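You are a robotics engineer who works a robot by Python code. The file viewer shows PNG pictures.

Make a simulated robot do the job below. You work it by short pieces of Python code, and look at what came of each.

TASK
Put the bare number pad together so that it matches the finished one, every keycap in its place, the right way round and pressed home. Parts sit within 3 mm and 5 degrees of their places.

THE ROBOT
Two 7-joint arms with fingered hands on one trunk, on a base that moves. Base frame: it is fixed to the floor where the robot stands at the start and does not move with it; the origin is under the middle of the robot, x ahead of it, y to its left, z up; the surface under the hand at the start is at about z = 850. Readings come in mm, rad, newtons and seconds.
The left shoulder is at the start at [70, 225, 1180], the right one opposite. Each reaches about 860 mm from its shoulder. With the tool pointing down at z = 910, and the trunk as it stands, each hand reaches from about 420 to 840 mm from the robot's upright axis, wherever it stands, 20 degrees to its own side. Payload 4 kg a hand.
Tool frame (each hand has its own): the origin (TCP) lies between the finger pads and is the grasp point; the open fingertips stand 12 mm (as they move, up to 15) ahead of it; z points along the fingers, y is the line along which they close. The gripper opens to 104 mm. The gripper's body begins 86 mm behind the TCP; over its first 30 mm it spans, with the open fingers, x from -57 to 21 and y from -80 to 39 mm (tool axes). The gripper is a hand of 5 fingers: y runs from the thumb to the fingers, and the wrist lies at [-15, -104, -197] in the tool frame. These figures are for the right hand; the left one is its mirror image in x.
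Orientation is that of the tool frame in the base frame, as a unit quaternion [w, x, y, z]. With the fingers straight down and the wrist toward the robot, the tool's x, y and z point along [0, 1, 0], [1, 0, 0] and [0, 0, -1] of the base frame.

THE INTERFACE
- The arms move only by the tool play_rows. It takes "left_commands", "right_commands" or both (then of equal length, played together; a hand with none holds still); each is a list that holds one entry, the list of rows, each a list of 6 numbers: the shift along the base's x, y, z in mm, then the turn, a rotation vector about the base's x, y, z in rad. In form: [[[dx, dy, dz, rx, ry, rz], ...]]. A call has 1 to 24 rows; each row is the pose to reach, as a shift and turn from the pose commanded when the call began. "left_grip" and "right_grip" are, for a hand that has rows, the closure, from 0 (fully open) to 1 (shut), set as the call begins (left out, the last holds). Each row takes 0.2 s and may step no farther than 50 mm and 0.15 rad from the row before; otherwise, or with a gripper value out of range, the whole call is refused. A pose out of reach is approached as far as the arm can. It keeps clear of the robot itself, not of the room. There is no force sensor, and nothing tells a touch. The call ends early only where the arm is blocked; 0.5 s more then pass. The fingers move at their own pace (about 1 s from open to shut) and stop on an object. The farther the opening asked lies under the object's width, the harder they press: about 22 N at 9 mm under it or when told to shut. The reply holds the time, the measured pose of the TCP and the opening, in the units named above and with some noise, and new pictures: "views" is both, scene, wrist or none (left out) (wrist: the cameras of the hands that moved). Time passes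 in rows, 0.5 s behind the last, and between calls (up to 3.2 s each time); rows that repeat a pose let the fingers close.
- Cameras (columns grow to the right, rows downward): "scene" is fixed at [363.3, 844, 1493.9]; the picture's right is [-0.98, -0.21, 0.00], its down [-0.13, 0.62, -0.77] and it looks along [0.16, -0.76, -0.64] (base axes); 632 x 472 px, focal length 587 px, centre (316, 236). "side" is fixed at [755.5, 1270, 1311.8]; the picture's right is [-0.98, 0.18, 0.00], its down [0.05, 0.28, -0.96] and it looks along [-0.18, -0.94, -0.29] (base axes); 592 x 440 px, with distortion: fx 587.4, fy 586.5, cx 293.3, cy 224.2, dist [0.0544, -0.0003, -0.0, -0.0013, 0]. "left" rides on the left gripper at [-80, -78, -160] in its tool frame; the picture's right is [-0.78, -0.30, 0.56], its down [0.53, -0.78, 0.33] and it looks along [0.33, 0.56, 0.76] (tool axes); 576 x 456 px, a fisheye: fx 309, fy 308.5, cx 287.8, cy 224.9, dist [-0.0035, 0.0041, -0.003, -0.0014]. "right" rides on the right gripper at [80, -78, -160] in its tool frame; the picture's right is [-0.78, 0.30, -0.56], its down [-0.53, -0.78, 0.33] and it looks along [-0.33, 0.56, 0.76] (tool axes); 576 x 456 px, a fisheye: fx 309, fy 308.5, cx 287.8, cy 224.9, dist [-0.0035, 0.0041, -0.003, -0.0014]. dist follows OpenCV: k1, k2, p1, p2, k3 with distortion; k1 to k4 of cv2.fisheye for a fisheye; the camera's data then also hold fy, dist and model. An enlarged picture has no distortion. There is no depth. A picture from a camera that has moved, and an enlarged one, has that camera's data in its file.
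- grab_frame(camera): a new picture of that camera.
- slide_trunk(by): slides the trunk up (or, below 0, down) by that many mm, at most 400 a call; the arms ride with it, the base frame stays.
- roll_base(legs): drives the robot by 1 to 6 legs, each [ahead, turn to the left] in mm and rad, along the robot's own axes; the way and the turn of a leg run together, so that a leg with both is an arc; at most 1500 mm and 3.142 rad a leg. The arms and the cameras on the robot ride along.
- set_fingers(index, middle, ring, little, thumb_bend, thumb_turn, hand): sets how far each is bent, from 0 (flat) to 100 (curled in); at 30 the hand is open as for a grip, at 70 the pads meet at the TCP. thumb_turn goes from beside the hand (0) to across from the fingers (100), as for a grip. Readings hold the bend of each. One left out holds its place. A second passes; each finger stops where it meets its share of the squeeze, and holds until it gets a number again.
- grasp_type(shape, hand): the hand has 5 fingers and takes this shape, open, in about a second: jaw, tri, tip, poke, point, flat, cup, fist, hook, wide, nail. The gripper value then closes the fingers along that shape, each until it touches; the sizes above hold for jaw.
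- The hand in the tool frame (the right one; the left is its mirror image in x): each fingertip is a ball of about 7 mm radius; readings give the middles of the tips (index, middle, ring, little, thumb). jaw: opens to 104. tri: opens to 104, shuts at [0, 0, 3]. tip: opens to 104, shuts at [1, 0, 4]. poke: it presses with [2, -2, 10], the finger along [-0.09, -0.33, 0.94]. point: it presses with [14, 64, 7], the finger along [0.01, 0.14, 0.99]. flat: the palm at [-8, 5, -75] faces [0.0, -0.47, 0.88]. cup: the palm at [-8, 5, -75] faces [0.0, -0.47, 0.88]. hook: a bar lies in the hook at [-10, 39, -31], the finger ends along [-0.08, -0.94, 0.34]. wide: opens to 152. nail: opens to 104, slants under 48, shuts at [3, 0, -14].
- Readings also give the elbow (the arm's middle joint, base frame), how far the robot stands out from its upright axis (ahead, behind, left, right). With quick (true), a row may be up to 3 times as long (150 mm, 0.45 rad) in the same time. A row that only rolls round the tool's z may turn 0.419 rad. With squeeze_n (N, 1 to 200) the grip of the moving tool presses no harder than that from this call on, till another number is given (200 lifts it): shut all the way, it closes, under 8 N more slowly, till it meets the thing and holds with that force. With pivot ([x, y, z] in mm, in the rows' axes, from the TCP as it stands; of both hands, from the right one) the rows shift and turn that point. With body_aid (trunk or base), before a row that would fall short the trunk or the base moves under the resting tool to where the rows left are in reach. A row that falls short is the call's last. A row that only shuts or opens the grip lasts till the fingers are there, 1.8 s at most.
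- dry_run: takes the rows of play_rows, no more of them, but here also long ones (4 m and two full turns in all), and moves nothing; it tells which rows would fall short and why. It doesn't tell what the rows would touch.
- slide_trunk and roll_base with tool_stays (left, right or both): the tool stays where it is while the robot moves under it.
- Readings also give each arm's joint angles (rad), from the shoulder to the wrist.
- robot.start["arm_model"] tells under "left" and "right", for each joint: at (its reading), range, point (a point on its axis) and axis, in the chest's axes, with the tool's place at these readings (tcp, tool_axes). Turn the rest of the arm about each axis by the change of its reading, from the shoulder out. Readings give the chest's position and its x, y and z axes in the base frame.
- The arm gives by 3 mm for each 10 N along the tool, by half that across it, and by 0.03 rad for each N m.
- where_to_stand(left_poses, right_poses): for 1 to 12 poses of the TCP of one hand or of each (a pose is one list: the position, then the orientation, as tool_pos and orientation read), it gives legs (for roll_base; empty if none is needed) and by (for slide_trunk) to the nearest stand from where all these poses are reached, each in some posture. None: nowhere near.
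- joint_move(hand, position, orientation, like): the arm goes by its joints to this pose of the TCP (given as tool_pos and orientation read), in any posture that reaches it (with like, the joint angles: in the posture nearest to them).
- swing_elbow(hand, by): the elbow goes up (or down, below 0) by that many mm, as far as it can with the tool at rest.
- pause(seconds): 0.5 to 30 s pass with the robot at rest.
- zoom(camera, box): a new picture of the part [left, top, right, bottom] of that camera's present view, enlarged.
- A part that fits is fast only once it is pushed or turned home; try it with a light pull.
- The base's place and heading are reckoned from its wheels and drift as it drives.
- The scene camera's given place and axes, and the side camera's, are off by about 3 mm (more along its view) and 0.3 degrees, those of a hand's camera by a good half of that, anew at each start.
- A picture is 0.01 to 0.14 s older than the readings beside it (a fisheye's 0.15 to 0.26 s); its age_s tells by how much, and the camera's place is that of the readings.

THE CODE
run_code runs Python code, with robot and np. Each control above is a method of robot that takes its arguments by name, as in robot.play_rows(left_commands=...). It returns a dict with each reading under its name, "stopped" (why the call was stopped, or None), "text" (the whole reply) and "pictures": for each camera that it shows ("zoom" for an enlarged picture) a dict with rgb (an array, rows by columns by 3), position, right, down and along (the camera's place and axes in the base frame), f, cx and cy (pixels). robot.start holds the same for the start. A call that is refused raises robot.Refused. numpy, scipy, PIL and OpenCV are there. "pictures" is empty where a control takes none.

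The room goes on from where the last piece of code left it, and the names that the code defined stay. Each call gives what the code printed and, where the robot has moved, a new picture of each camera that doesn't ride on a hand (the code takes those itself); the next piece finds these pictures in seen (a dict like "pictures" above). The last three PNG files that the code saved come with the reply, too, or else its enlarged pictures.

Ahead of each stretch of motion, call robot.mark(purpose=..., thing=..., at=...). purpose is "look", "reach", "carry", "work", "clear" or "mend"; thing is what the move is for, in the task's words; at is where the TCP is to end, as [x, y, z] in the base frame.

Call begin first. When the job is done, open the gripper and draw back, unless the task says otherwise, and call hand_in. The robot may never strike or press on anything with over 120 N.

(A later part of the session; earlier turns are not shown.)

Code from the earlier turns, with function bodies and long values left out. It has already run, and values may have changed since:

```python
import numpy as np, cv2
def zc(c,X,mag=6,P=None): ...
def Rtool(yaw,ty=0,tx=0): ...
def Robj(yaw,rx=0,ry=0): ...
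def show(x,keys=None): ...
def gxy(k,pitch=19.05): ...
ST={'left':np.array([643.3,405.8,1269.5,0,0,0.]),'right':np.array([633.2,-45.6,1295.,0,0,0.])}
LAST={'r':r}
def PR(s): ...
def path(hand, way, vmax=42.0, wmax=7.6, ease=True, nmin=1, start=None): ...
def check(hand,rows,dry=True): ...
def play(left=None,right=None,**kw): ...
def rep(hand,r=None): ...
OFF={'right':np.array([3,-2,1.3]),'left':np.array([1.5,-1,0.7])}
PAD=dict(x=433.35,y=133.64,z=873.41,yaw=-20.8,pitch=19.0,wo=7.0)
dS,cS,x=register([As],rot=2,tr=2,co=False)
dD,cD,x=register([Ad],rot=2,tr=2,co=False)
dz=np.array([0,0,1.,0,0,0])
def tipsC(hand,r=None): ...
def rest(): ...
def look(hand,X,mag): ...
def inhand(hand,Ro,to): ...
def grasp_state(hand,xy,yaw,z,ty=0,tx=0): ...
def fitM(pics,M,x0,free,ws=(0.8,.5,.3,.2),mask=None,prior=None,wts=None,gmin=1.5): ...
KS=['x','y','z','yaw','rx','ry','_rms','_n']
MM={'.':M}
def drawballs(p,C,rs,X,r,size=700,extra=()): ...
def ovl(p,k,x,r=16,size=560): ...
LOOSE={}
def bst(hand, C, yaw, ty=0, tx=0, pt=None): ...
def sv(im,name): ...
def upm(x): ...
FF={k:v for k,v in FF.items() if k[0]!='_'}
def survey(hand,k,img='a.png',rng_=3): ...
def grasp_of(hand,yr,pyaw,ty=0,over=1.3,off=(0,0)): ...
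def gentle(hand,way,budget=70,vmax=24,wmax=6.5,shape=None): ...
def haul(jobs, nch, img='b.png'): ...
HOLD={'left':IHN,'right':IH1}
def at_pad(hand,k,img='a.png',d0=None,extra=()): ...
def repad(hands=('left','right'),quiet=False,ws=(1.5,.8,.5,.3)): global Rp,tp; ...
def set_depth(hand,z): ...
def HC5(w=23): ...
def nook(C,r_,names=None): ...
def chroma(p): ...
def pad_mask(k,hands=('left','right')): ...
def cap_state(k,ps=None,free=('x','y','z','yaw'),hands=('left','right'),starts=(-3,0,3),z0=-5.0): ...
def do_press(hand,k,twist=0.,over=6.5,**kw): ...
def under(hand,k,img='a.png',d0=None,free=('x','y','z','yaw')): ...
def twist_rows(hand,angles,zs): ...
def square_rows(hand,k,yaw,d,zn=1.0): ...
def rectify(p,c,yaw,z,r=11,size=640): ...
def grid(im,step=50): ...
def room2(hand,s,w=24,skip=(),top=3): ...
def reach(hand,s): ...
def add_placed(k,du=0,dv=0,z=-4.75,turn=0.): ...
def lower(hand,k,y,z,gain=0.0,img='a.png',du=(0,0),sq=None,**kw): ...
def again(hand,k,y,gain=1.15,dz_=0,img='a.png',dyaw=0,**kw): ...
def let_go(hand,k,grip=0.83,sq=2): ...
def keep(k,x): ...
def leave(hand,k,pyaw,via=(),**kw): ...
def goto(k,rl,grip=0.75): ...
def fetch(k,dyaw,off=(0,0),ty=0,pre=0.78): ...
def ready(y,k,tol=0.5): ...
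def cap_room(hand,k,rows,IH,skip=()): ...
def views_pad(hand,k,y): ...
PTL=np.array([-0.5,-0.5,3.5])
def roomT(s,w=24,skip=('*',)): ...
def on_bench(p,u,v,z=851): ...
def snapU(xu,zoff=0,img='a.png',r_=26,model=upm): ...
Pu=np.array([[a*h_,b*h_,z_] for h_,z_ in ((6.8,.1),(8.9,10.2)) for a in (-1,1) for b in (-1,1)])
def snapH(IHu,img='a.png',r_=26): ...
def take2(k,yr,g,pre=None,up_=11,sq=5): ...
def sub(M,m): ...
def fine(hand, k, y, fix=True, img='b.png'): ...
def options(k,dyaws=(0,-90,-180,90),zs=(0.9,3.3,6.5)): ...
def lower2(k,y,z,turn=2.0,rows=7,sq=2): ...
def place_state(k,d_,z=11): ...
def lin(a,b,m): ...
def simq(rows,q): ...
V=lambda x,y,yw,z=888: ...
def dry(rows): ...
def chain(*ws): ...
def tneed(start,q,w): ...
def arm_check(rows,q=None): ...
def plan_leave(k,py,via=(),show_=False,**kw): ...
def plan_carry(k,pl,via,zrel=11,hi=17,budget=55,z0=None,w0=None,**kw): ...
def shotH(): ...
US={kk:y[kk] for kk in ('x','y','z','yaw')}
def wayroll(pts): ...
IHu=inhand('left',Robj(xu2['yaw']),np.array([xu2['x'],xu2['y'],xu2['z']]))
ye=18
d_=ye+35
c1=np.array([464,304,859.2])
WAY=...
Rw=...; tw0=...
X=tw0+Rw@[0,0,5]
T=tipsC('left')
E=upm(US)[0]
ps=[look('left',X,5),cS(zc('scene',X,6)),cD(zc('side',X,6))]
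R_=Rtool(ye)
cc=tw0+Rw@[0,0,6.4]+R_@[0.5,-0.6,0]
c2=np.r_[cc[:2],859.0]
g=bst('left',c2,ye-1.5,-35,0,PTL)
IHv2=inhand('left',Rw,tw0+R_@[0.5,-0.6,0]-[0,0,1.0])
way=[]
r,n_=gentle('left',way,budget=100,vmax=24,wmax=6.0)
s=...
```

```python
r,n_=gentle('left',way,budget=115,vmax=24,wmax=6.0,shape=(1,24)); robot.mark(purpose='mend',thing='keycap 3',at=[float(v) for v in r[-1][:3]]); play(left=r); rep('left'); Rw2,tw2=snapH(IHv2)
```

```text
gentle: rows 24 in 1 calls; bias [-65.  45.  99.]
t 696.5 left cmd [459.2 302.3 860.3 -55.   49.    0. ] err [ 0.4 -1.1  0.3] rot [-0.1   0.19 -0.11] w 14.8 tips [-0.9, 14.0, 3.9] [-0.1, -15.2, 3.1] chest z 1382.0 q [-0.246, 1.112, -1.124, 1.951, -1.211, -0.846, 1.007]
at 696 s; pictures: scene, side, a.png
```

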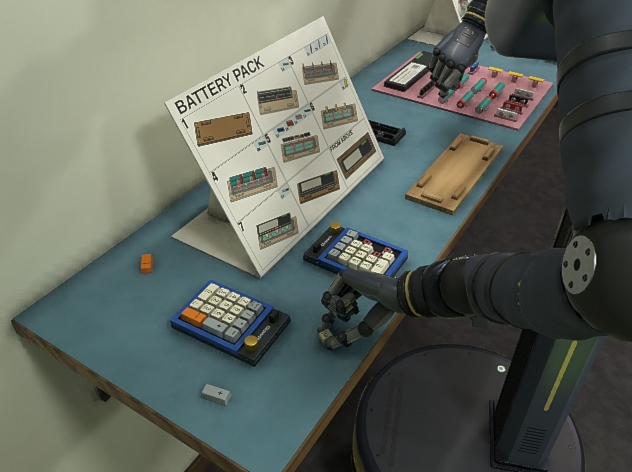

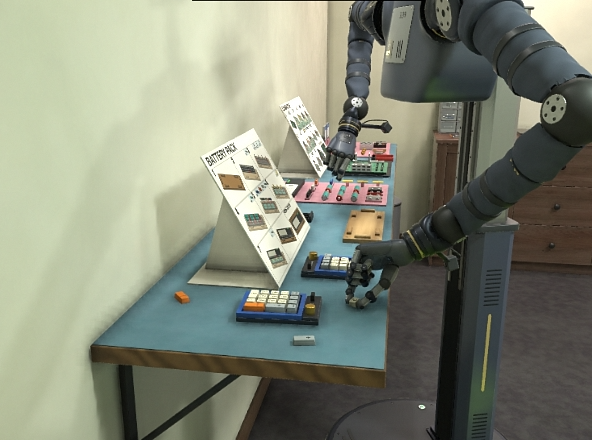

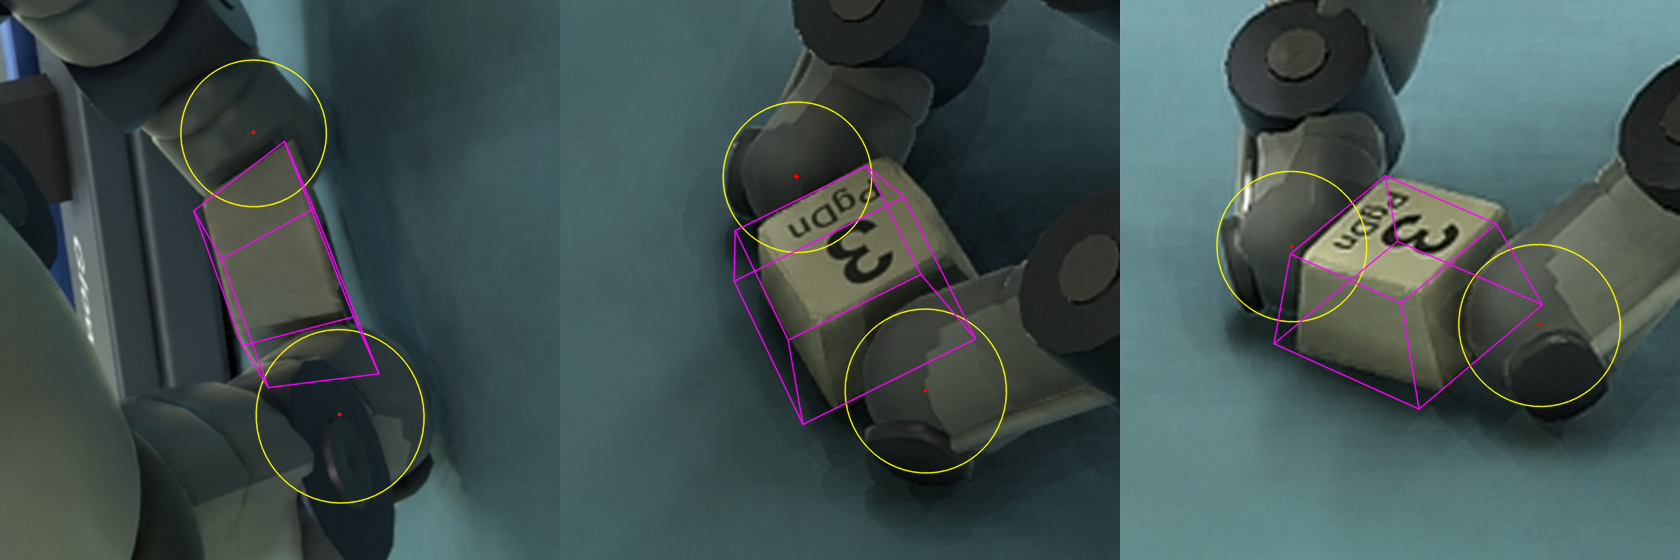

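```python
s=ST['left'].copy(); play(left=[s],left_grip=0.68,squeeze_n=5); rep('left')
X=np.array([461,306,856.]); ps=[cS(zc('scene',X,6)),cD(zc('side',X,6))]; best=None; x0=dict(LOOSE['3'],z=850.7,yaw=125.)
for dx_ in (-2,1):
  for dy_ in (-2,1):
    y=fitM(ps,MM['3'],dict(x0,x=460+dx_,y=306+dy_),['x','y','yaw'],ws=(2,1.2,.7,.4,.25))
    if best is None or sum(y['_n'])/(y['_rms']+.05)>sum(best['_n'])/(best['_rms']+.05): best=y
print(show(best,KS)); LOOSE['3'].update(x=best['x'],y=best['y'],z=850.85,yaw=best['yaw']); sv(np.hstack([ovl(p,'3',best,24,560) for p in ps]),'a.png')
q_=np.array(LAST['r']['left_joint angles']); c=[best['x'],best['y']]
for d_ in (-90,-180):
    py=best['yaw']+d_; gh=grasp_state('left',np.array(c),py,860.,0); way=[bst('left',[*c,873],-53,43,0,PTL),bst('left',[*c,879],(py-55)/2,25,0,PTL),gh+20*dz,gh]; rr=path('left',way,vmax=10,wmax=3); Q_=simq(rr,q_)
    pl=place_state('3',d_); g_=grasp_of('left',LOOSE['3'],py); print(round(py),room2('left',g_,skip=('3',)),Q_[:,5].max().round(2),Q_[-1].round(2))
    for fr in ((.1,.35,.7),(.2,.5,.8),(.05,.2,.55)):
        w=[np.r_[g_[:2]+(pl[:2]-g_[:2])*a,z_,py+(pl[3]-py)*b,0,0] for a,b,z_ in zip((.25,.55,.85),fr,(858,876,882))]+[pl]; print('   ',fr,tneed(g_+11*dz,Q_[-1],w))
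```

```text
t 698.0 left cmd [459.2 302.3 860.3 -55.   49.    0. ] err [ 0.6 -1.2  0.3] rot [-0.07 -0.07 -0.01] w 32.9 tips [0.3, 24.7, 3.7] [0.5, -24.9, 3.2] chest z 1382.0 q [-0.246, 1.108, -1.124, 1.951, -1.21, -0.852, 1.005]
{'x': 460.12, 'y': 305.79, 'z': 850.7, 'yaw': 123.83, 'rx': 0.0, 'ry': 0.0, '_rms': 0.08, '_n': [117, 127]}
34 [(28.3, 'fin deck'), (33.7, 'fin knob'), (38.1, 'fin dongle')] -0.81 [-0.35  0.93 -0.69  2.12 -0.29 -1.26  1.74]
    (0.1, 0.35, 0.7) (np.float64(5.8), array([-616.,  591.,  349.]), np.float64(0.42), np.float64(0.31), array([ 1.03,  0.88, -2.07,  2.  ,  1.36, -0.47, -0.93]))
    (0.2, 0.5, 0.8) (np.float64(5.1), array([-562.,  688.,  306.]), np.float64(0.39), np.float64(0.35), array([ 1.05,  0.87, -2.1 ,  2.  ,  1.36, -0.45, -0.92]))
    (0.05, 0.2, 0.55) (np.float64(6.7), array([-745.,  590.,  404.]), np.float64(0.42), np.float64(0.28), array([ 1.04,  0.87, -2.08,  2.  ,  1.36, -0.46, -0.92]))
-56 [(16.6, 'fin deck'), (23.3, 'fin dongle'), (34.1, 'fin knob')] -0.01 [ 0.83  1.33 -1.96  1.89  0.38 -0.01  0.43]
    (0.1, 0.35, 0.7) (np.float64(5.0), array([ 78., 998., 138.]), np.float64(0.0), np.float64(-0.43), array([ 1.63, -0.38, -2.99,  1.79, -0.17,  0.49,  0.25]))
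    (0.2, 0.5, 0.8) (np.float64(4.1), array([103., 828., 125.]), np.float64(0.01), np.float64(-0.39), array([ 1.63, -0.34, -2.96,  1.79, -0.29,  0.5 ,  0.35]))
    (0.05, 0.2, 0.55) (np.float64(6.3), array([  43., 1251.,  181.]), np.float64(0.0), np.float64(-0.47), array([ 1.64, -0.43, -3.04,  1.79, -0.01,  0.48,  0.12]))
at 698 s; pictures: scene, side, a.png
```

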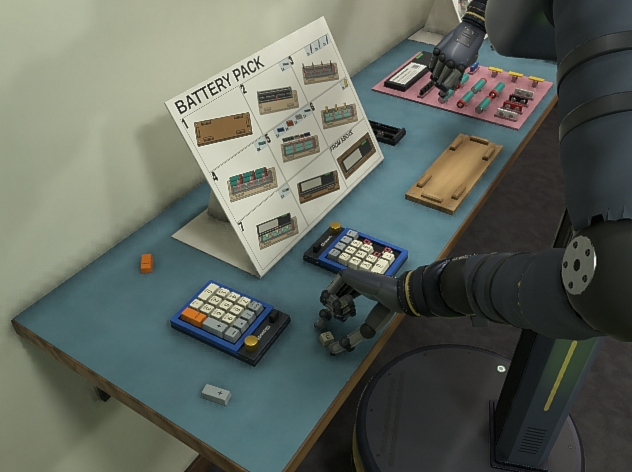

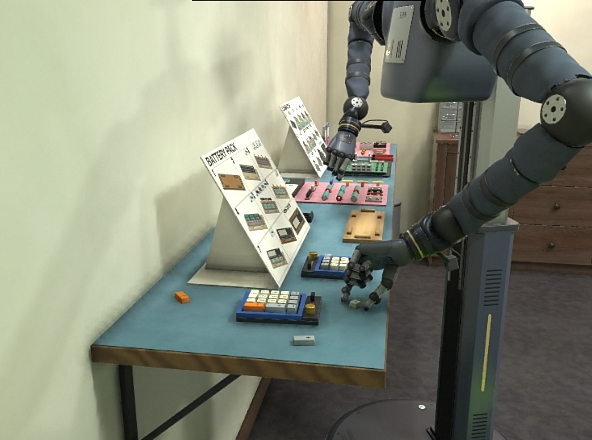

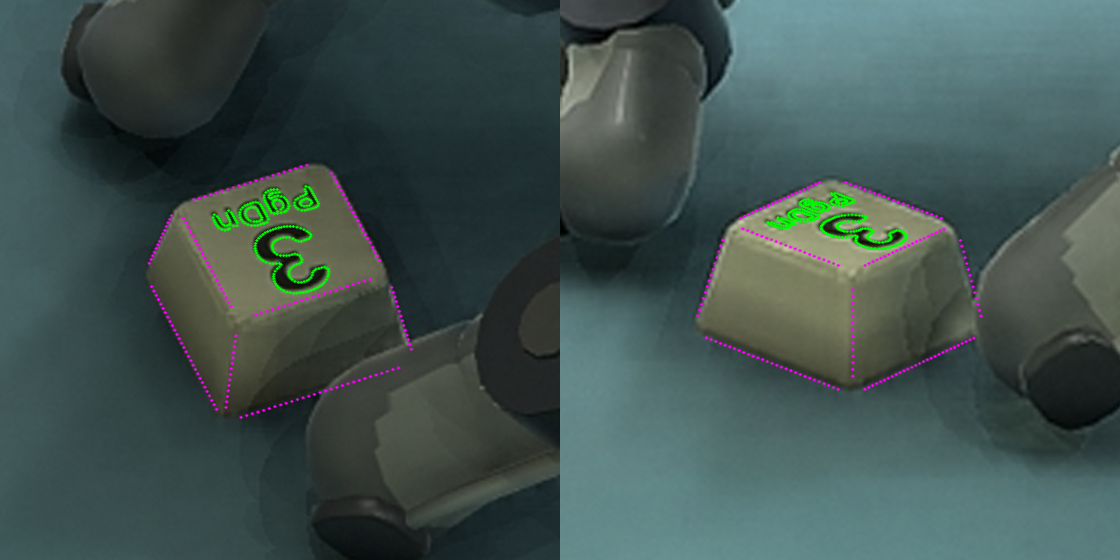

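```python
py=33.8; gh=grasp_state('left',np.array(c)+[1.2,1.2],py,860.,0); hv=gh+20*dz
way=[bst('left',[*c,874],-51,44,0,PTL),bst('left',[*c,879],-10,24,0,PTL),hv]; r=path('left',way,wmax=8.2); m_=min(roomT(s,34,skip=())[0] for s in r); print(len(r),check('left',r),m_,roomT(hv,104,skip=())); assert m_[0]>3
robot.mark(purpose='reach',thing='keycap 3',at=[float(v) for v in gh[:3]]); play(left=r,squeeze_n=200); LAST['r']=robot.grasp_type(shape='nail',hand='left'); rep('left')
play(left=[hv+(gh-hv)*f for f in (0.05,0.2,0.45,0.7,0.9,1)],left_grip=0.77); rest(); rep('left')
yr=survey('left','3',img='b.png'); g=grasp_of('left',yr,yr['yaw']-90,over=2.5); print(g.round(1),(g-ST['left']).round(1),room2('left',g,w=24,skip=('3',)))
```

```text
15 rows 15 sign 120 wall 354 wrist 330..375 | every row is in reach (10.1, '3') [(22.4, 'fin deck'), (22.7, 'fin knob'), (32.1, 'bench')]
t 702.2 left cmd [459.3 307.2 880.   33.8  -0.    0. ] err [-1.6 -1.   1. ] rot [ 0.11  0.2  -0.01] w 92.5 tips [0.1, 58.2, 1.9] [-0.1, -58.7, 1.7] chest z 1382.2 q [-0.361, 0.96, -0.667, 2.187, -0.258, -1.295, 1.716]
t 704.5 left cmd [459.3 307.2 860.   33.8   0.    0. ] err [-1.  -0.3  0.9] rot [ 0.11  0.2  -0.01] w 25.0 tips [-2.4, 18.4, -13.9] [-2.7, -20.3, -15.7] chest z 1382.2 q [-0.358, 0.923, -0.681, 2.119, -0.288, -1.251, 1.721]
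3 {'x': 461.02, 'y': 305.62, 'yaw': 123.59, '_rms': 0.05, '_n': [64]} free z 848.53 0.031
fixed cameras {'x': 460.12, 'y': 305.79, 'z': 850.85, 'yaw': 123.83} -> hand {'x': 461.42, 'y': 306.69, 'z': 849.79, 'yaw': 123.83} legend points 302
[459.4 306.9 839.8  33.8   0.    0. ] [  0.1  -0.3 -20.2   0.    0.    0. ] [(26.6, 'fin deck'), (31.9, 'fin knob'), (37.4, 'fin dongle')]
at 704 s; pictures: scene, side, b.png
```

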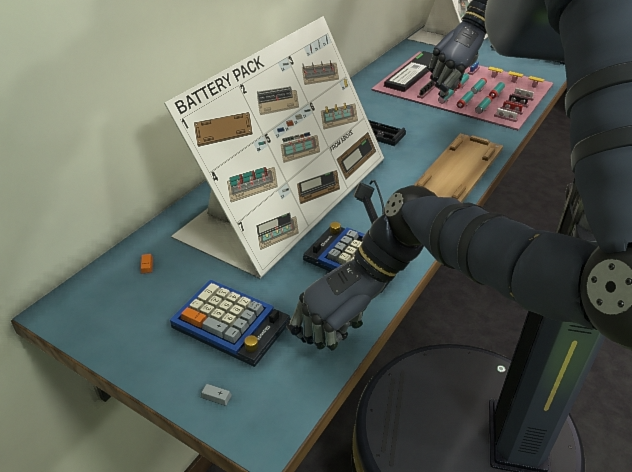

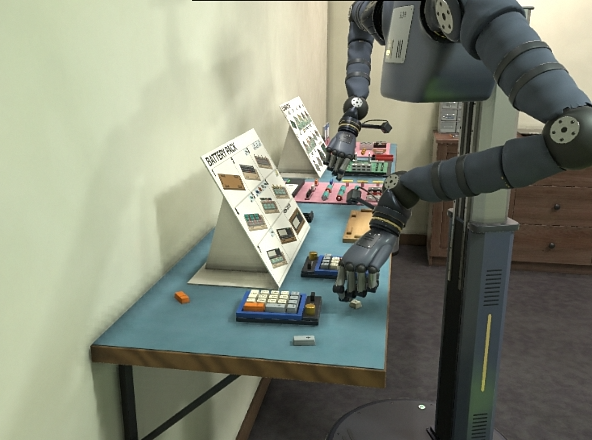

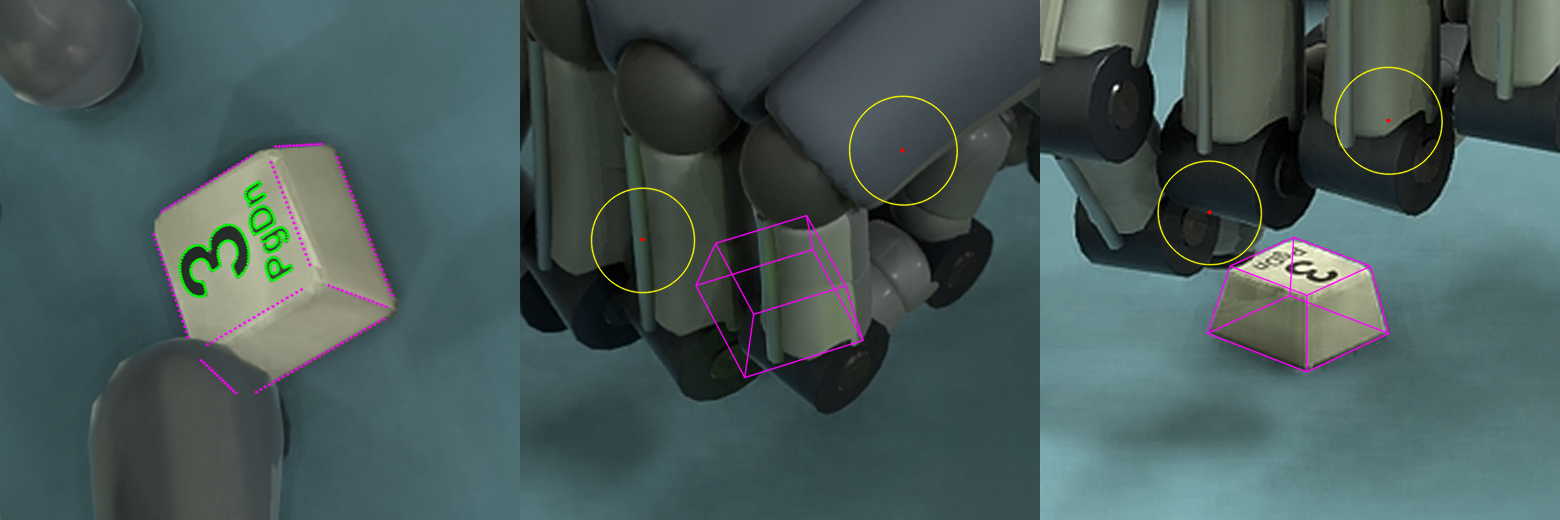

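```python
g[2]+=0.3; g=take2('3',yr,g); set_depth('left',-6.0)
s_=ST['left'].copy(); pl=place_state('3',-90); via=[[*(s_[:2]+(pl[:2]-s_[:2])*a),z_,s_[3]+(pl[3]-s_[3])*b] for a,b,z_ in zip((.22,.55,.82),(.2,.52,.8),(856,877,882))]
w,r,n_=plan_carry('3',-110,via,budget=40,z0=853,wmax=5); print(np.array(w).round(1))
```

```text
t 705.6 left cmd [459.4 306.9 840.1  33.8   0.    0. ] err [-0.6 -0.6  2.3] rot [ 0.16  0.05 -0.04] w 25.2 tips [-3.2, 18.5, -15.1] [-2.7, -20.3, -15.7] chest z 1382.2 q [-0.349, 0.887, -0.691, 2.051, -0.316, -1.208, 1.728]
t 706.7 left cmd [459.4 306.9 840.1  33.8   0.    0. ] err [1.6 0.9 3.1] rot [ 0.15 -0.21 -0.04] w 14.6 tips [-2.9, 13.9, -14.2] [-2.7, -14.7, -14.3] chest z 1382.6 q [-0.349, 0.888, -0.689, 2.051, -0.319, -1.208, 1.73]
gripped 40 {'x': 461.18, 'y': 306.57, 'z': 848.29, 'yaw': 123.31, 'rx': 0.61, 'ry': 1.33, '_rms': 0.03, '_n': [387]} [-2.87 -1.07 -6.2 ]
t 707.6 left cmd [459.4 306.9 851.1  33.8   0.    0. ] err [-1.7  0.7  0.8] rot [ 0.05  0.1  -0.04] w 13.5 tips [-2.9, 13.9, -14.2] [-2.7, -14.7, -14.3] chest z 1382.5 q [-0.36, 0.906, -0.679, 2.086, -0.302, -1.229, 1.723]
held 38 {'x': 461.13, 'y': 305.44, 'z': 859.68, 'yaw': 124.33, 'rx': -0.38, 'ry': 2.14, '_rms': 0.03, '_n': [391]} [-3.78 -1.73 -6.6 ] w 13.5
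[-3.23 -1.19 -5.6 ]
gentle: rows 51 in 3 calls; bias [-60.  71.  34.]
rows 51 sign 101 wall 324 wrist 337..383 every row is in reach ('arm-sign', 166, 'min q6', np.float64(0.39), 'end', array([ 1.04,  0.87, -2.07,  1.99,  1.39, -0.47, -0.96]))
[(4.6, 'seated 2', 50), (7.9, 'seated 5', 50), (8.1, 'seated 1', 50), (8.2, 'seated 4', 50)] [(5.2, 'seated 6', 50), (5.4, 'seated 2', 50), (5.5, 'seated 5', 50), (6.9, 'seated .', 50)]
[[ 457.5  298.9  853.    30.4    0.     0. ]
 [ 449.5  267.1  856.     5.    -0.     0. ]
 [ 434.6  207.3  877.   -41.1   -0.     0. ]
 [ 422.4  158.5  882.   -81.4   -0.     0. ]
 [ 418.1  132.8  881.  -104.8   -0.     0. ]
 [ 417.   126.3  876.  -110.7   -0.     0. ]]
at 708 s; pictures: scene, side, a.png
```

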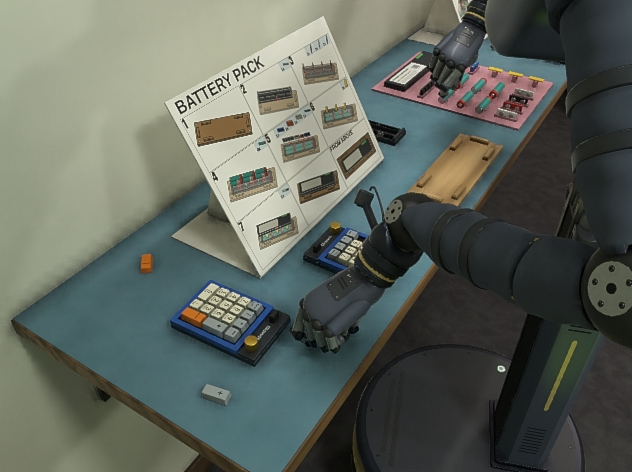

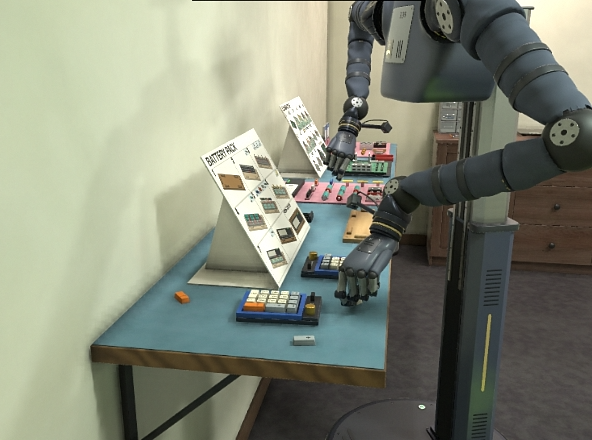

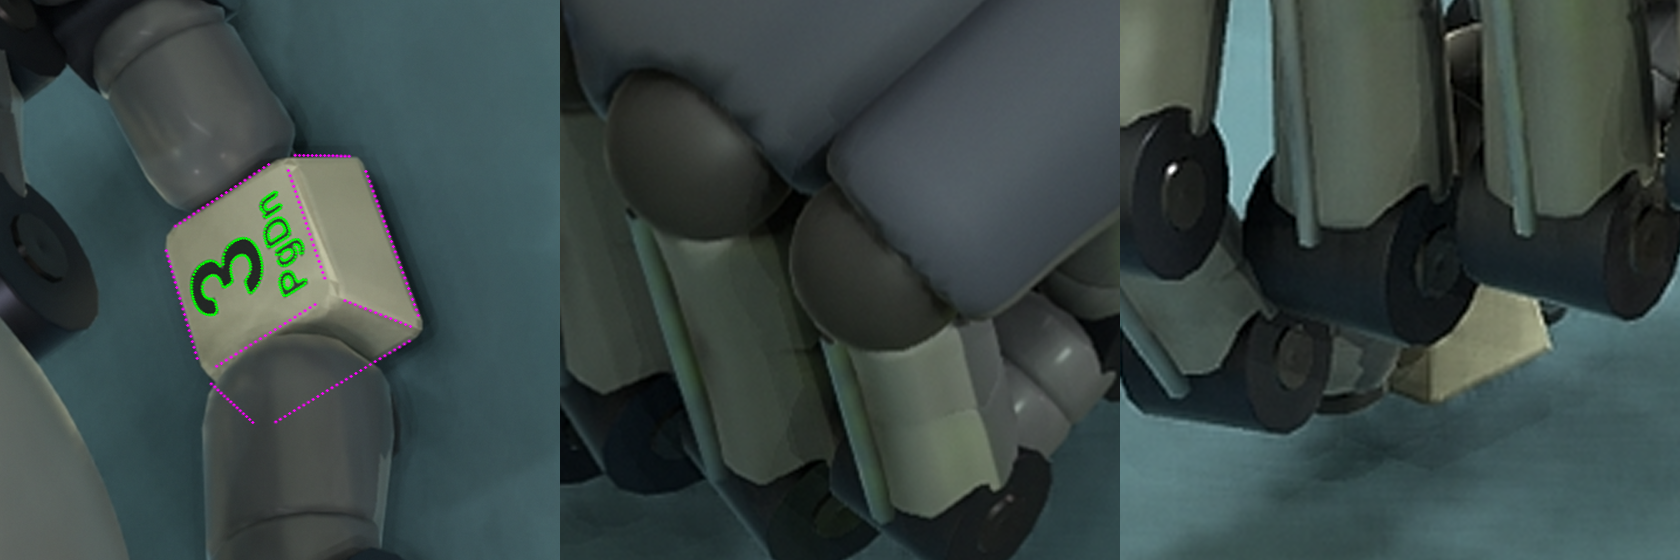

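```python
w,r,n_=plan_carry('3',-110,via,budget=44,z0=853,wmax=5)
robot.mark(purpose='carry',thing='keycap 3',at=[float(v) for v in r[-1][:3]])
haul({'left':('3',HOLD['left'],r)},n_); yb=at_pad('left','3',d0=np.r_[-2.5,-0.6,0.3,0,0,0],img='c.png'); print('turn',round(yb['yaw']-PAD['yaw'],1)); yf=fine('left','3',yb,img='a.png')
```

```text
gentle: rows 46 in 2 calls; bias [-64.  77.  37.]
rows 46 sign 101 wall 324 wrist 337..383 every row is in reach ('arm-sign', 166, 'min q6', np.float64(0.39), 'end', array([ 1.04,  0.87, -2.07,  1.99,  1.39, -0.47, -0.96]))
[(4.6, 'seated 2', 45), (7.9, 'seated 5', 45), (8.1, 'seated 1', 45), (8.2, 'seated 4', 45)] [(5.2, 'seated 6', 45), (5.4, 'seated 2', 45), (5.5, 'seated 5', 45), (6.9, 'seated .', 45)]
held 40 {'x': 428.87, 'y': 198.53, 'z': 887.13, 'yaw': 41.08, 'rx': -0.31, 'ry': 2.02, '_rms': 0.03, '_n': [388]} [-3.87 -1.82 -6.6 ] w 13.2
held 38 {'x': 414.96, 'y': 132.41, 'z': 884.78, 'yaw': -21.87, 'rx': -0.16, 'ry': 1.72, '_rms': 0.03, '_n': [392]} [-4.05 -2.1  -6.77] w 13.1
reg [-2.26 -1.67 -0.42  4.13 -3.36 -4.79] {'s': 65, 'f': 471, 'l': 1027} 0.089
hand   39 40 {'yaw': -22.3, 'rx': -0.15, 'ry': 1.63, '_rms': 0.03, '_n': [375]} [ 0.96 -0.04 10.18]
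stereo [(31, -0.6, 0.1), (3, 2.5, -0.8)] [ 0.87 -0.14 10.5 ]
in hand [-3.8  -1.75 -6.28]
turn -2.1
outline level [ 0.94 -0.24 10.5 ] -2.1 0.037 | free [ 0.85 -0.22 10.5 ] -1.7 0.4 0.8 0.051
legend shift [0.16 0.15 0.  ]
at 718 s; pictures: scene, side, b.png, c.png, a.png
```

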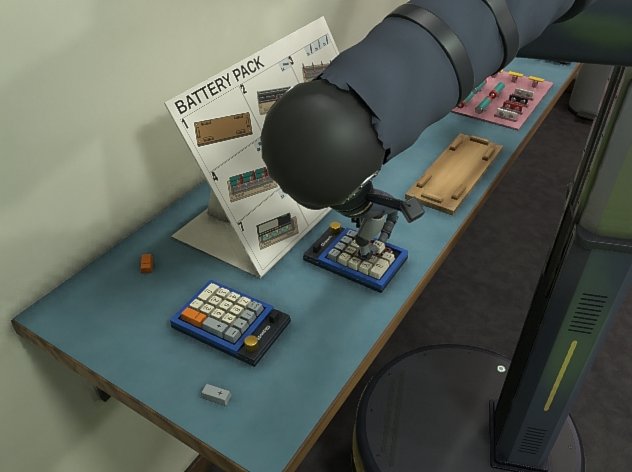

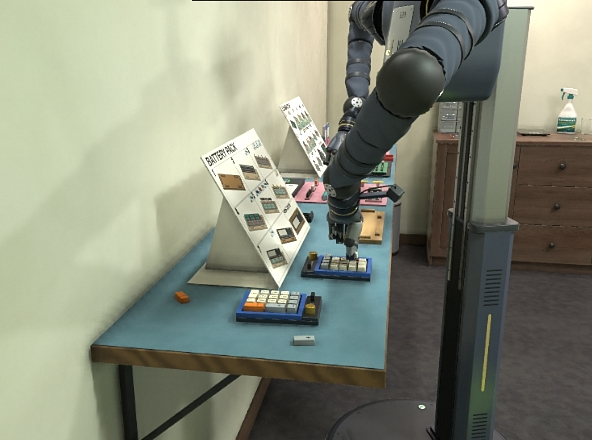

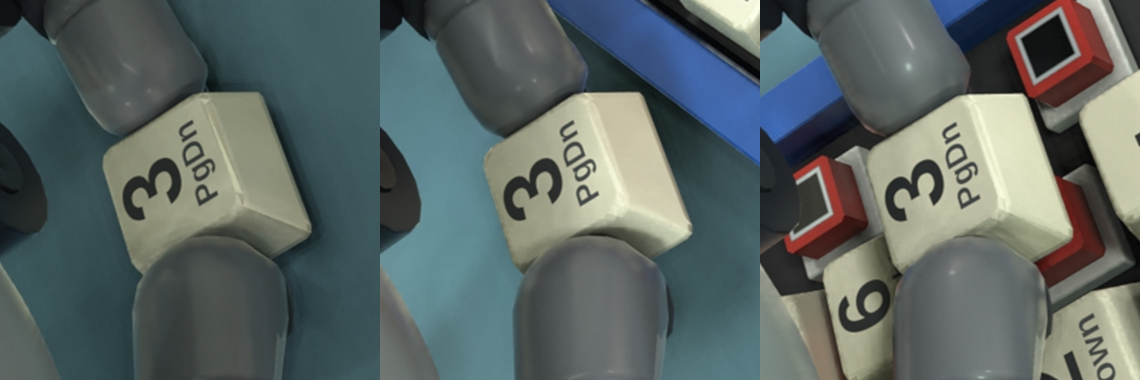

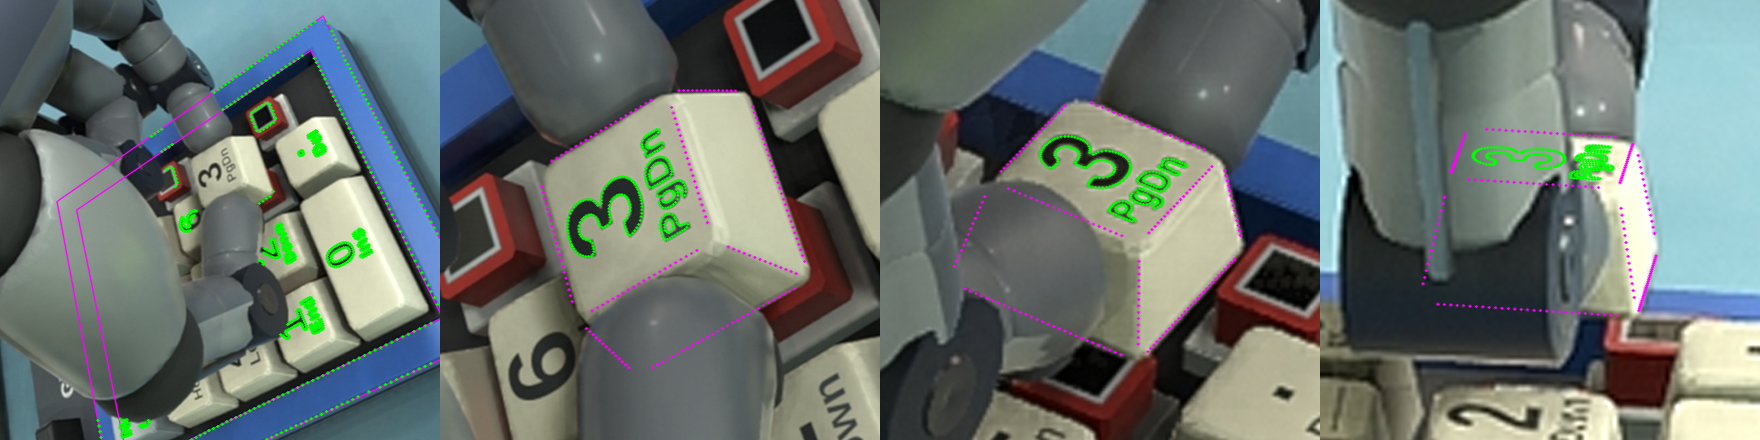

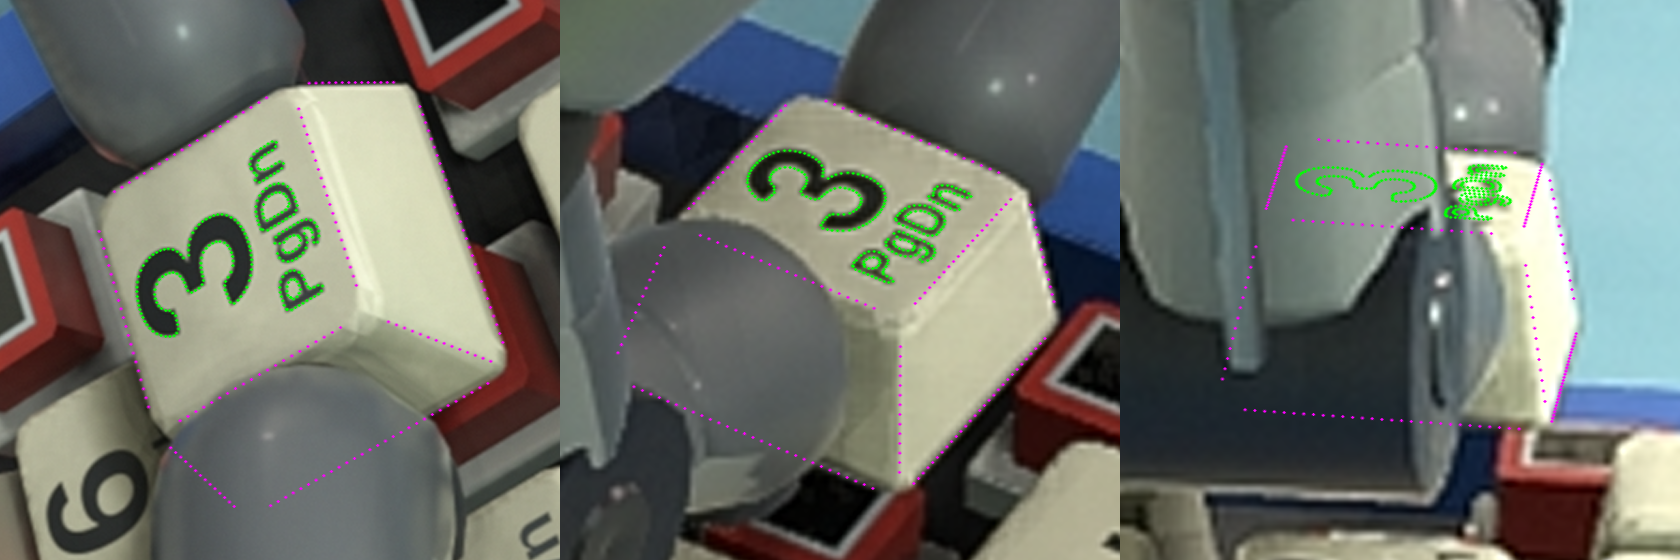

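```python
yb=lower2('3',yf,6.4,turn=1.0)
```

```text
move [ 0.55  0.97 -4.1   2.7   0.    0.  ]
t 720.1 left cmd [ 417.5  127.3  871.9 -108.    -0.     0. ] err [-1.8 -2.4  0.1] rot [ 0.11 -0.02 -0.09] w 13.2 tips [-2.8, 13.6, -14.2] [-3.3, -15.3, -15.2] chest z 1382.7 q [1.056, 0.859, -2.117, 1.983, 1.337, -0.408, -0.869]
reg [-2.38 -1.57 -0.34  5.13 -0.6  -4.3 ] {'s': 47, 'f': 475, 'l': 996} 0.092
hand   40 40 {'yaw': -18.2, 'rx': 0.35, 'ry': 1.75, '_rms': 0.01, '_n': [382]} [-0.07 -0.15  6.44]
stereo [(29, -0.1, 0.2), (4, 2.1, -0.3)] [-0.07 -0.07  6.57]
in hand [-3.74 -1.69 -6.33]
turn 2.0
at 720 s; pictures: scene, side, a.png
```

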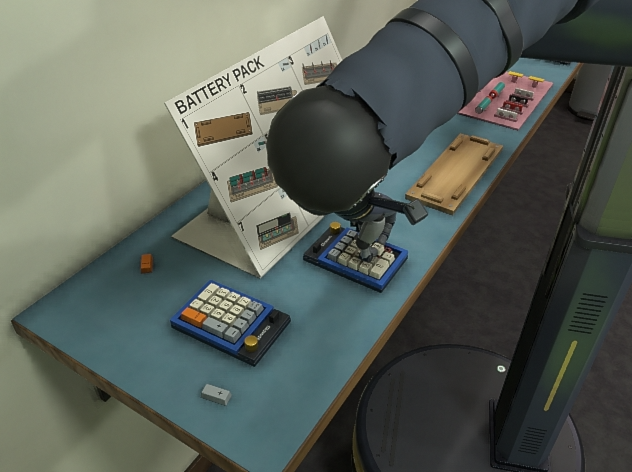

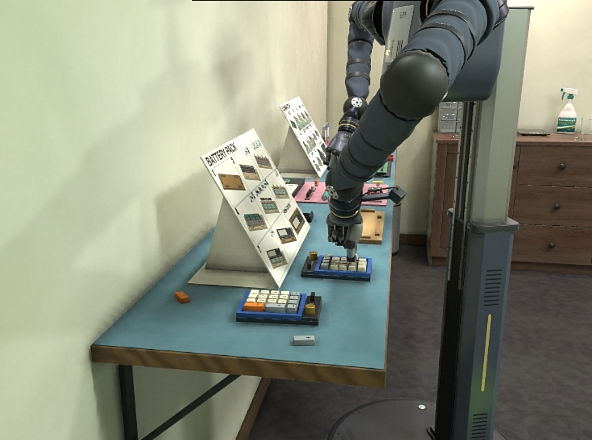

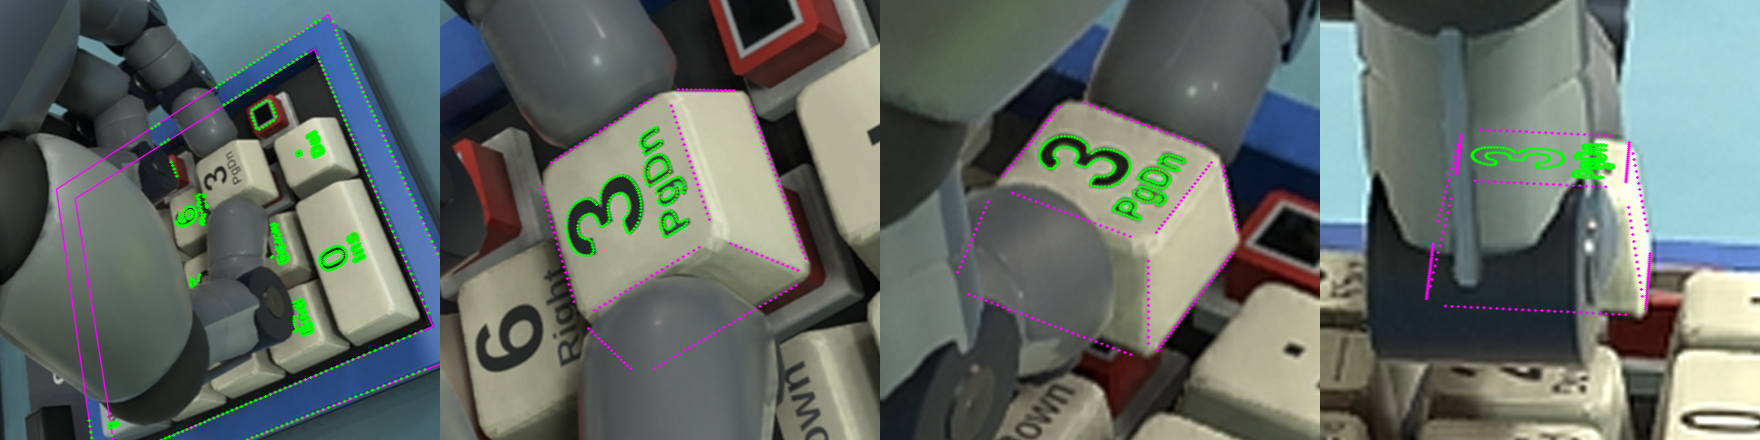

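```python
b_=let_go('left','3')
```

```text
t 721.7 left cmd [ 417.5  127.3  871.9 -108.    -0.     0. ] err [-1.7 -2.4  0.1] rot [ 0.11 -0.02  0.03] w 16.4 tips [-3.0, 16.0, -12.9] [-3.1, -17.4, -14.6] chest z 1382.7 q [1.056, 0.859, -2.117, 1.983, 1.337, -0.408, -0.869]
reg [-2.4  -1.5  -0.3   5.46 -0.32 -4.8 ] {'s': 40, 'f': 474, 'l': 1034} 0.09
legend [40. 19.  1.] [-0.25 -0.25 -4.7 ]
3 turn 0.0 [np.float64(0.0), np.float64(0.0), np.float64(0.0), np.float64(0.0), np.float64(0.0)] uvz [-0.07 -0.16 -5.04] tilt 0.1 0.3 [353, 110, 36] 0.026
at 722 s; pictures: scene, side, a.png
```

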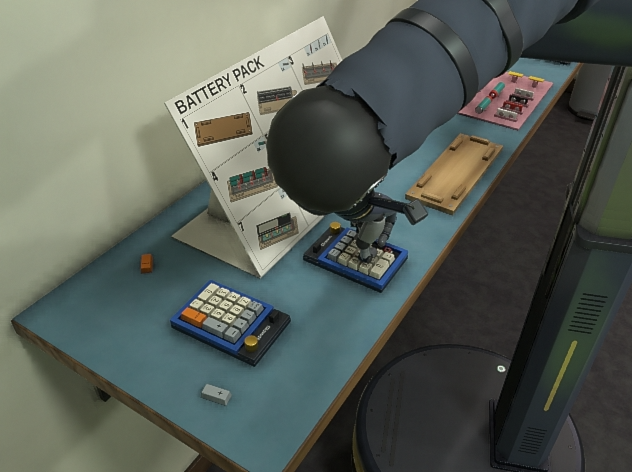

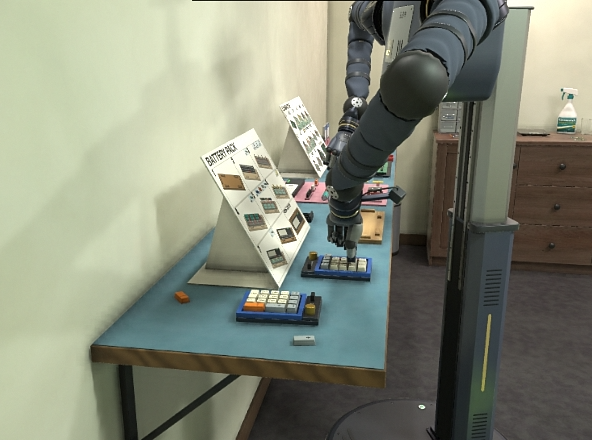

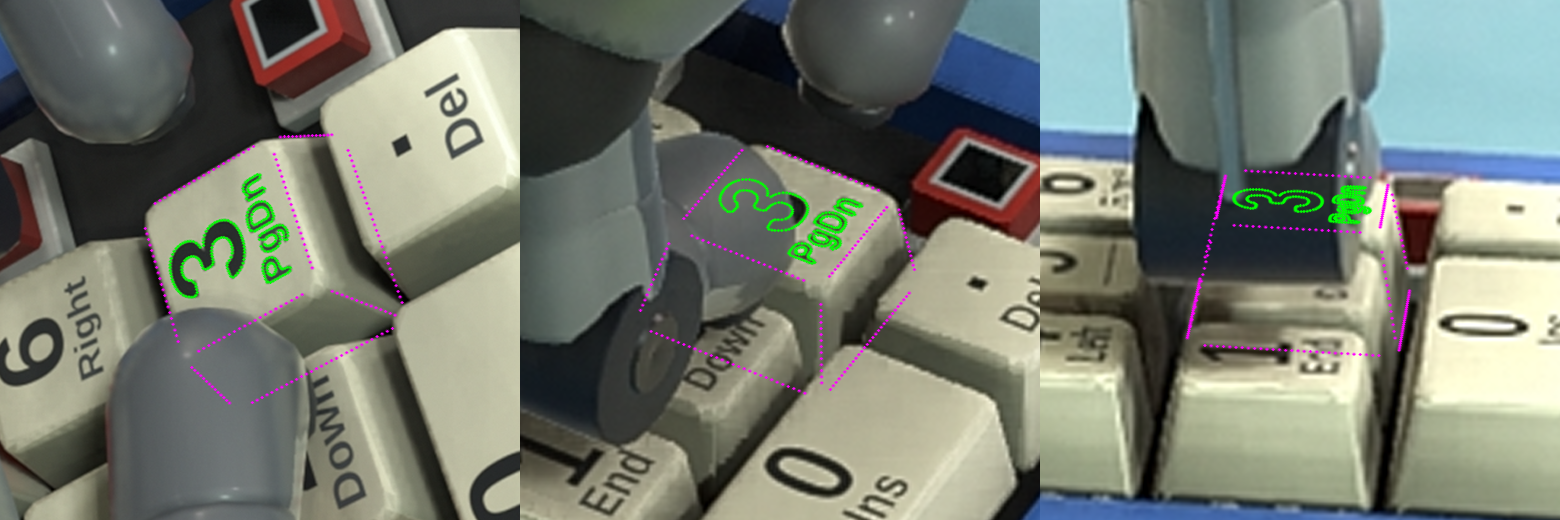

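```python
do_press('left','3'); keep('3',b_)
for via in ([[440,175,891,-55],[485,290,893,5],[540,385,890,58]],[[432,160,891,-45],[475,270,893,20],[540,385,890,66]]):
    rl,m_=plan_leave('+',81.8,via=via,zc_=889)
print(room2('left',grasp_of('left',LOOSE['+'],81.8,over=1.5),skip=('+',)))
```

```text
t 724.7 left cmd [ 417.3  128.3  864.9 -108.    -0.     0. ] err [-0.4 -2.2  5.3] rot [-0.11  0.02  0.03] w 4.9 tips [-4.0, 8.0, -15.0] [-2.9, -9.1, -16.8] chest z 1382.8 q [1.051, 0.857, -2.119, 1.97, 1.351, -0.4, -0.888]
rows 27 sign 98 wall 223 wrist 325..459 every row is in reach [(5.7, 'seated 2', 0), (8.2, 'seated 1', 0), (9.3, 'seated 3', 0), (9.7, 'seated 5', 0)] ('arm-sign', 149, 'min q6', np.float64(0.4), 'end', array([ 0.12,  0.81, -0.62,  1.67,  0.15, -1.58,  2.01]))
rows 27 sign 99 wall 223 wrist 312..459 every row is in reach [(5.5, 'seated 2', 0), (8.1, 'seated 1', 0), (9.5, 'seated 3', 0), (9.6, 'seated 5', 0)] ('arm-sign', 149, 'min q6', np.float64(0.41), 'end', array([ 0.07,  0.76, -0.53,  1.67,  0.09, -1.59,  1.95]))
[(9.1, 'fin deck'), (10.5, 'fin frame'), (18.8, 'fin knob')]
at 725 s; pictures: scene, side
```

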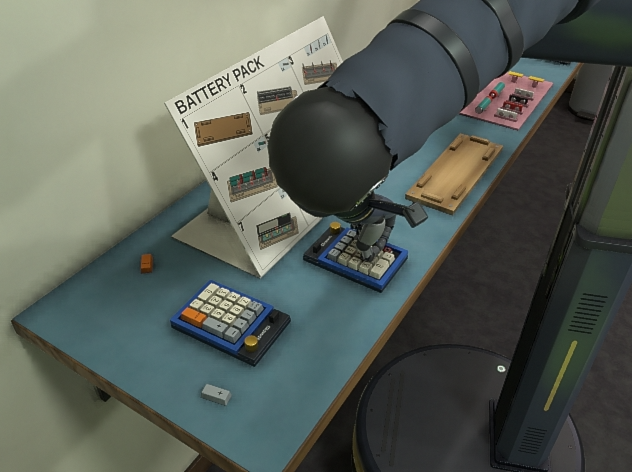

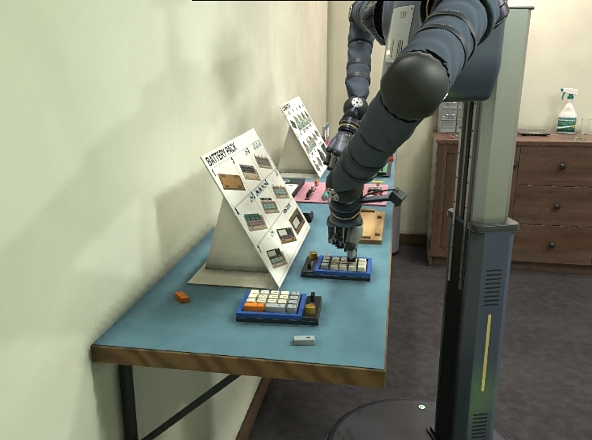

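```python
rl,m_=plan_leave('+',81.8,via=[[440,175,891,-55],[485,290,893,5],[540,385,890,58]],zc_=889)
goto('+',rl,grip=0.77)
yr=survey('left','+',img='b.png'); g=grasp_of('left',yr,yr['yaw']-90,over=2.3); print(g.round(1),(g-ST['left']).round(1),room2('left',g,w=24,skip=('+',)))
Rf_=Robj(FF['yaw']); l=MM['+']['K']=='l'; print('legend centre on the loose cap',MM['+']['P'][l].mean(0).round(2))
Xf=np.r_[FF['x'],FF['y'],868.6]+Rf_@[*gxy('+',19.0),0]; ps=[cS(zc('scene',Xf+[0,0,8],6)),cD(zc('side',Xf+[0,0,8],6))]; yF=dict(x=Xf[0],y=Xf[1],z=Xf[2],yaw=FF['yaw'],rx=0,ry=0)
sv(np.hstack([ovl(p,'+',yF,28,520) for p in ps]),'a.png'); repad(); print(PAD)
```

```text
rows 27 sign 98 wall 223 wrist 325..459 every row is in reach [(5.7, 'seated 2', 0), (8.2, 'seated 1', 0), (9.3, 'seated 3', 0), (9.7, 'seated 5', 0)] ('arm-sign', 149, 'min q6', np.float64(0.4), 'end', array([ 0.12,  0.81, -0.62,  1.67,  0.15, -1.58,  2.01]))
t 731.5 left cmd [579.2 425.6 860.   81.8   0.    0. ] err [-0.8 -1.   0.1] rot [-0.23  0.02  0.05] w 26.9 tips [-0.7, 18.3, -13.9] [-2.0, -20.5, -14.7] chest z 1383.4 q [0.117, 0.808, -0.618, 1.667, 0.148, -1.573, 2.009]
+ {'x': 583.88, 'y': 428.41, 'yaw': 172.22, '_rms': 0.06, '_n': [130]} free z 851.02 0.064
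fixed cameras {'x': 582.95, 'y': 427.08, 'z': 850.85, 'yaw': 171.75} -> hand {'x': 583.96, 'y': 428.19, 'z': 851.78, 'yaw': 172.08} legend points 96
[580.2 426.7 842.   82.1   0.    0. ] [  1.    1.1 -18.    0.3   0.    0. ] [(10.4, 'fin deck'), (11.2, 'fin frame'), (20.1, 'fin knob')]
legend centre on the loose cap [-0.12  6.62 10.3 ]
pad moved [-0.2  -0.06 -0.05] {'s': 9, 'f': 289, 'l': 0} 0.053
{'x': np.float64(434.1860836118691), 'y': np.float64(133.35056877149367), 'z': 873.41, 'yaw': np.float64(-20.239261351679154), 'pitch': 19.0, 'wo': 7.0}
at 732 s; pictures: scene, side, b.png, a.png
```

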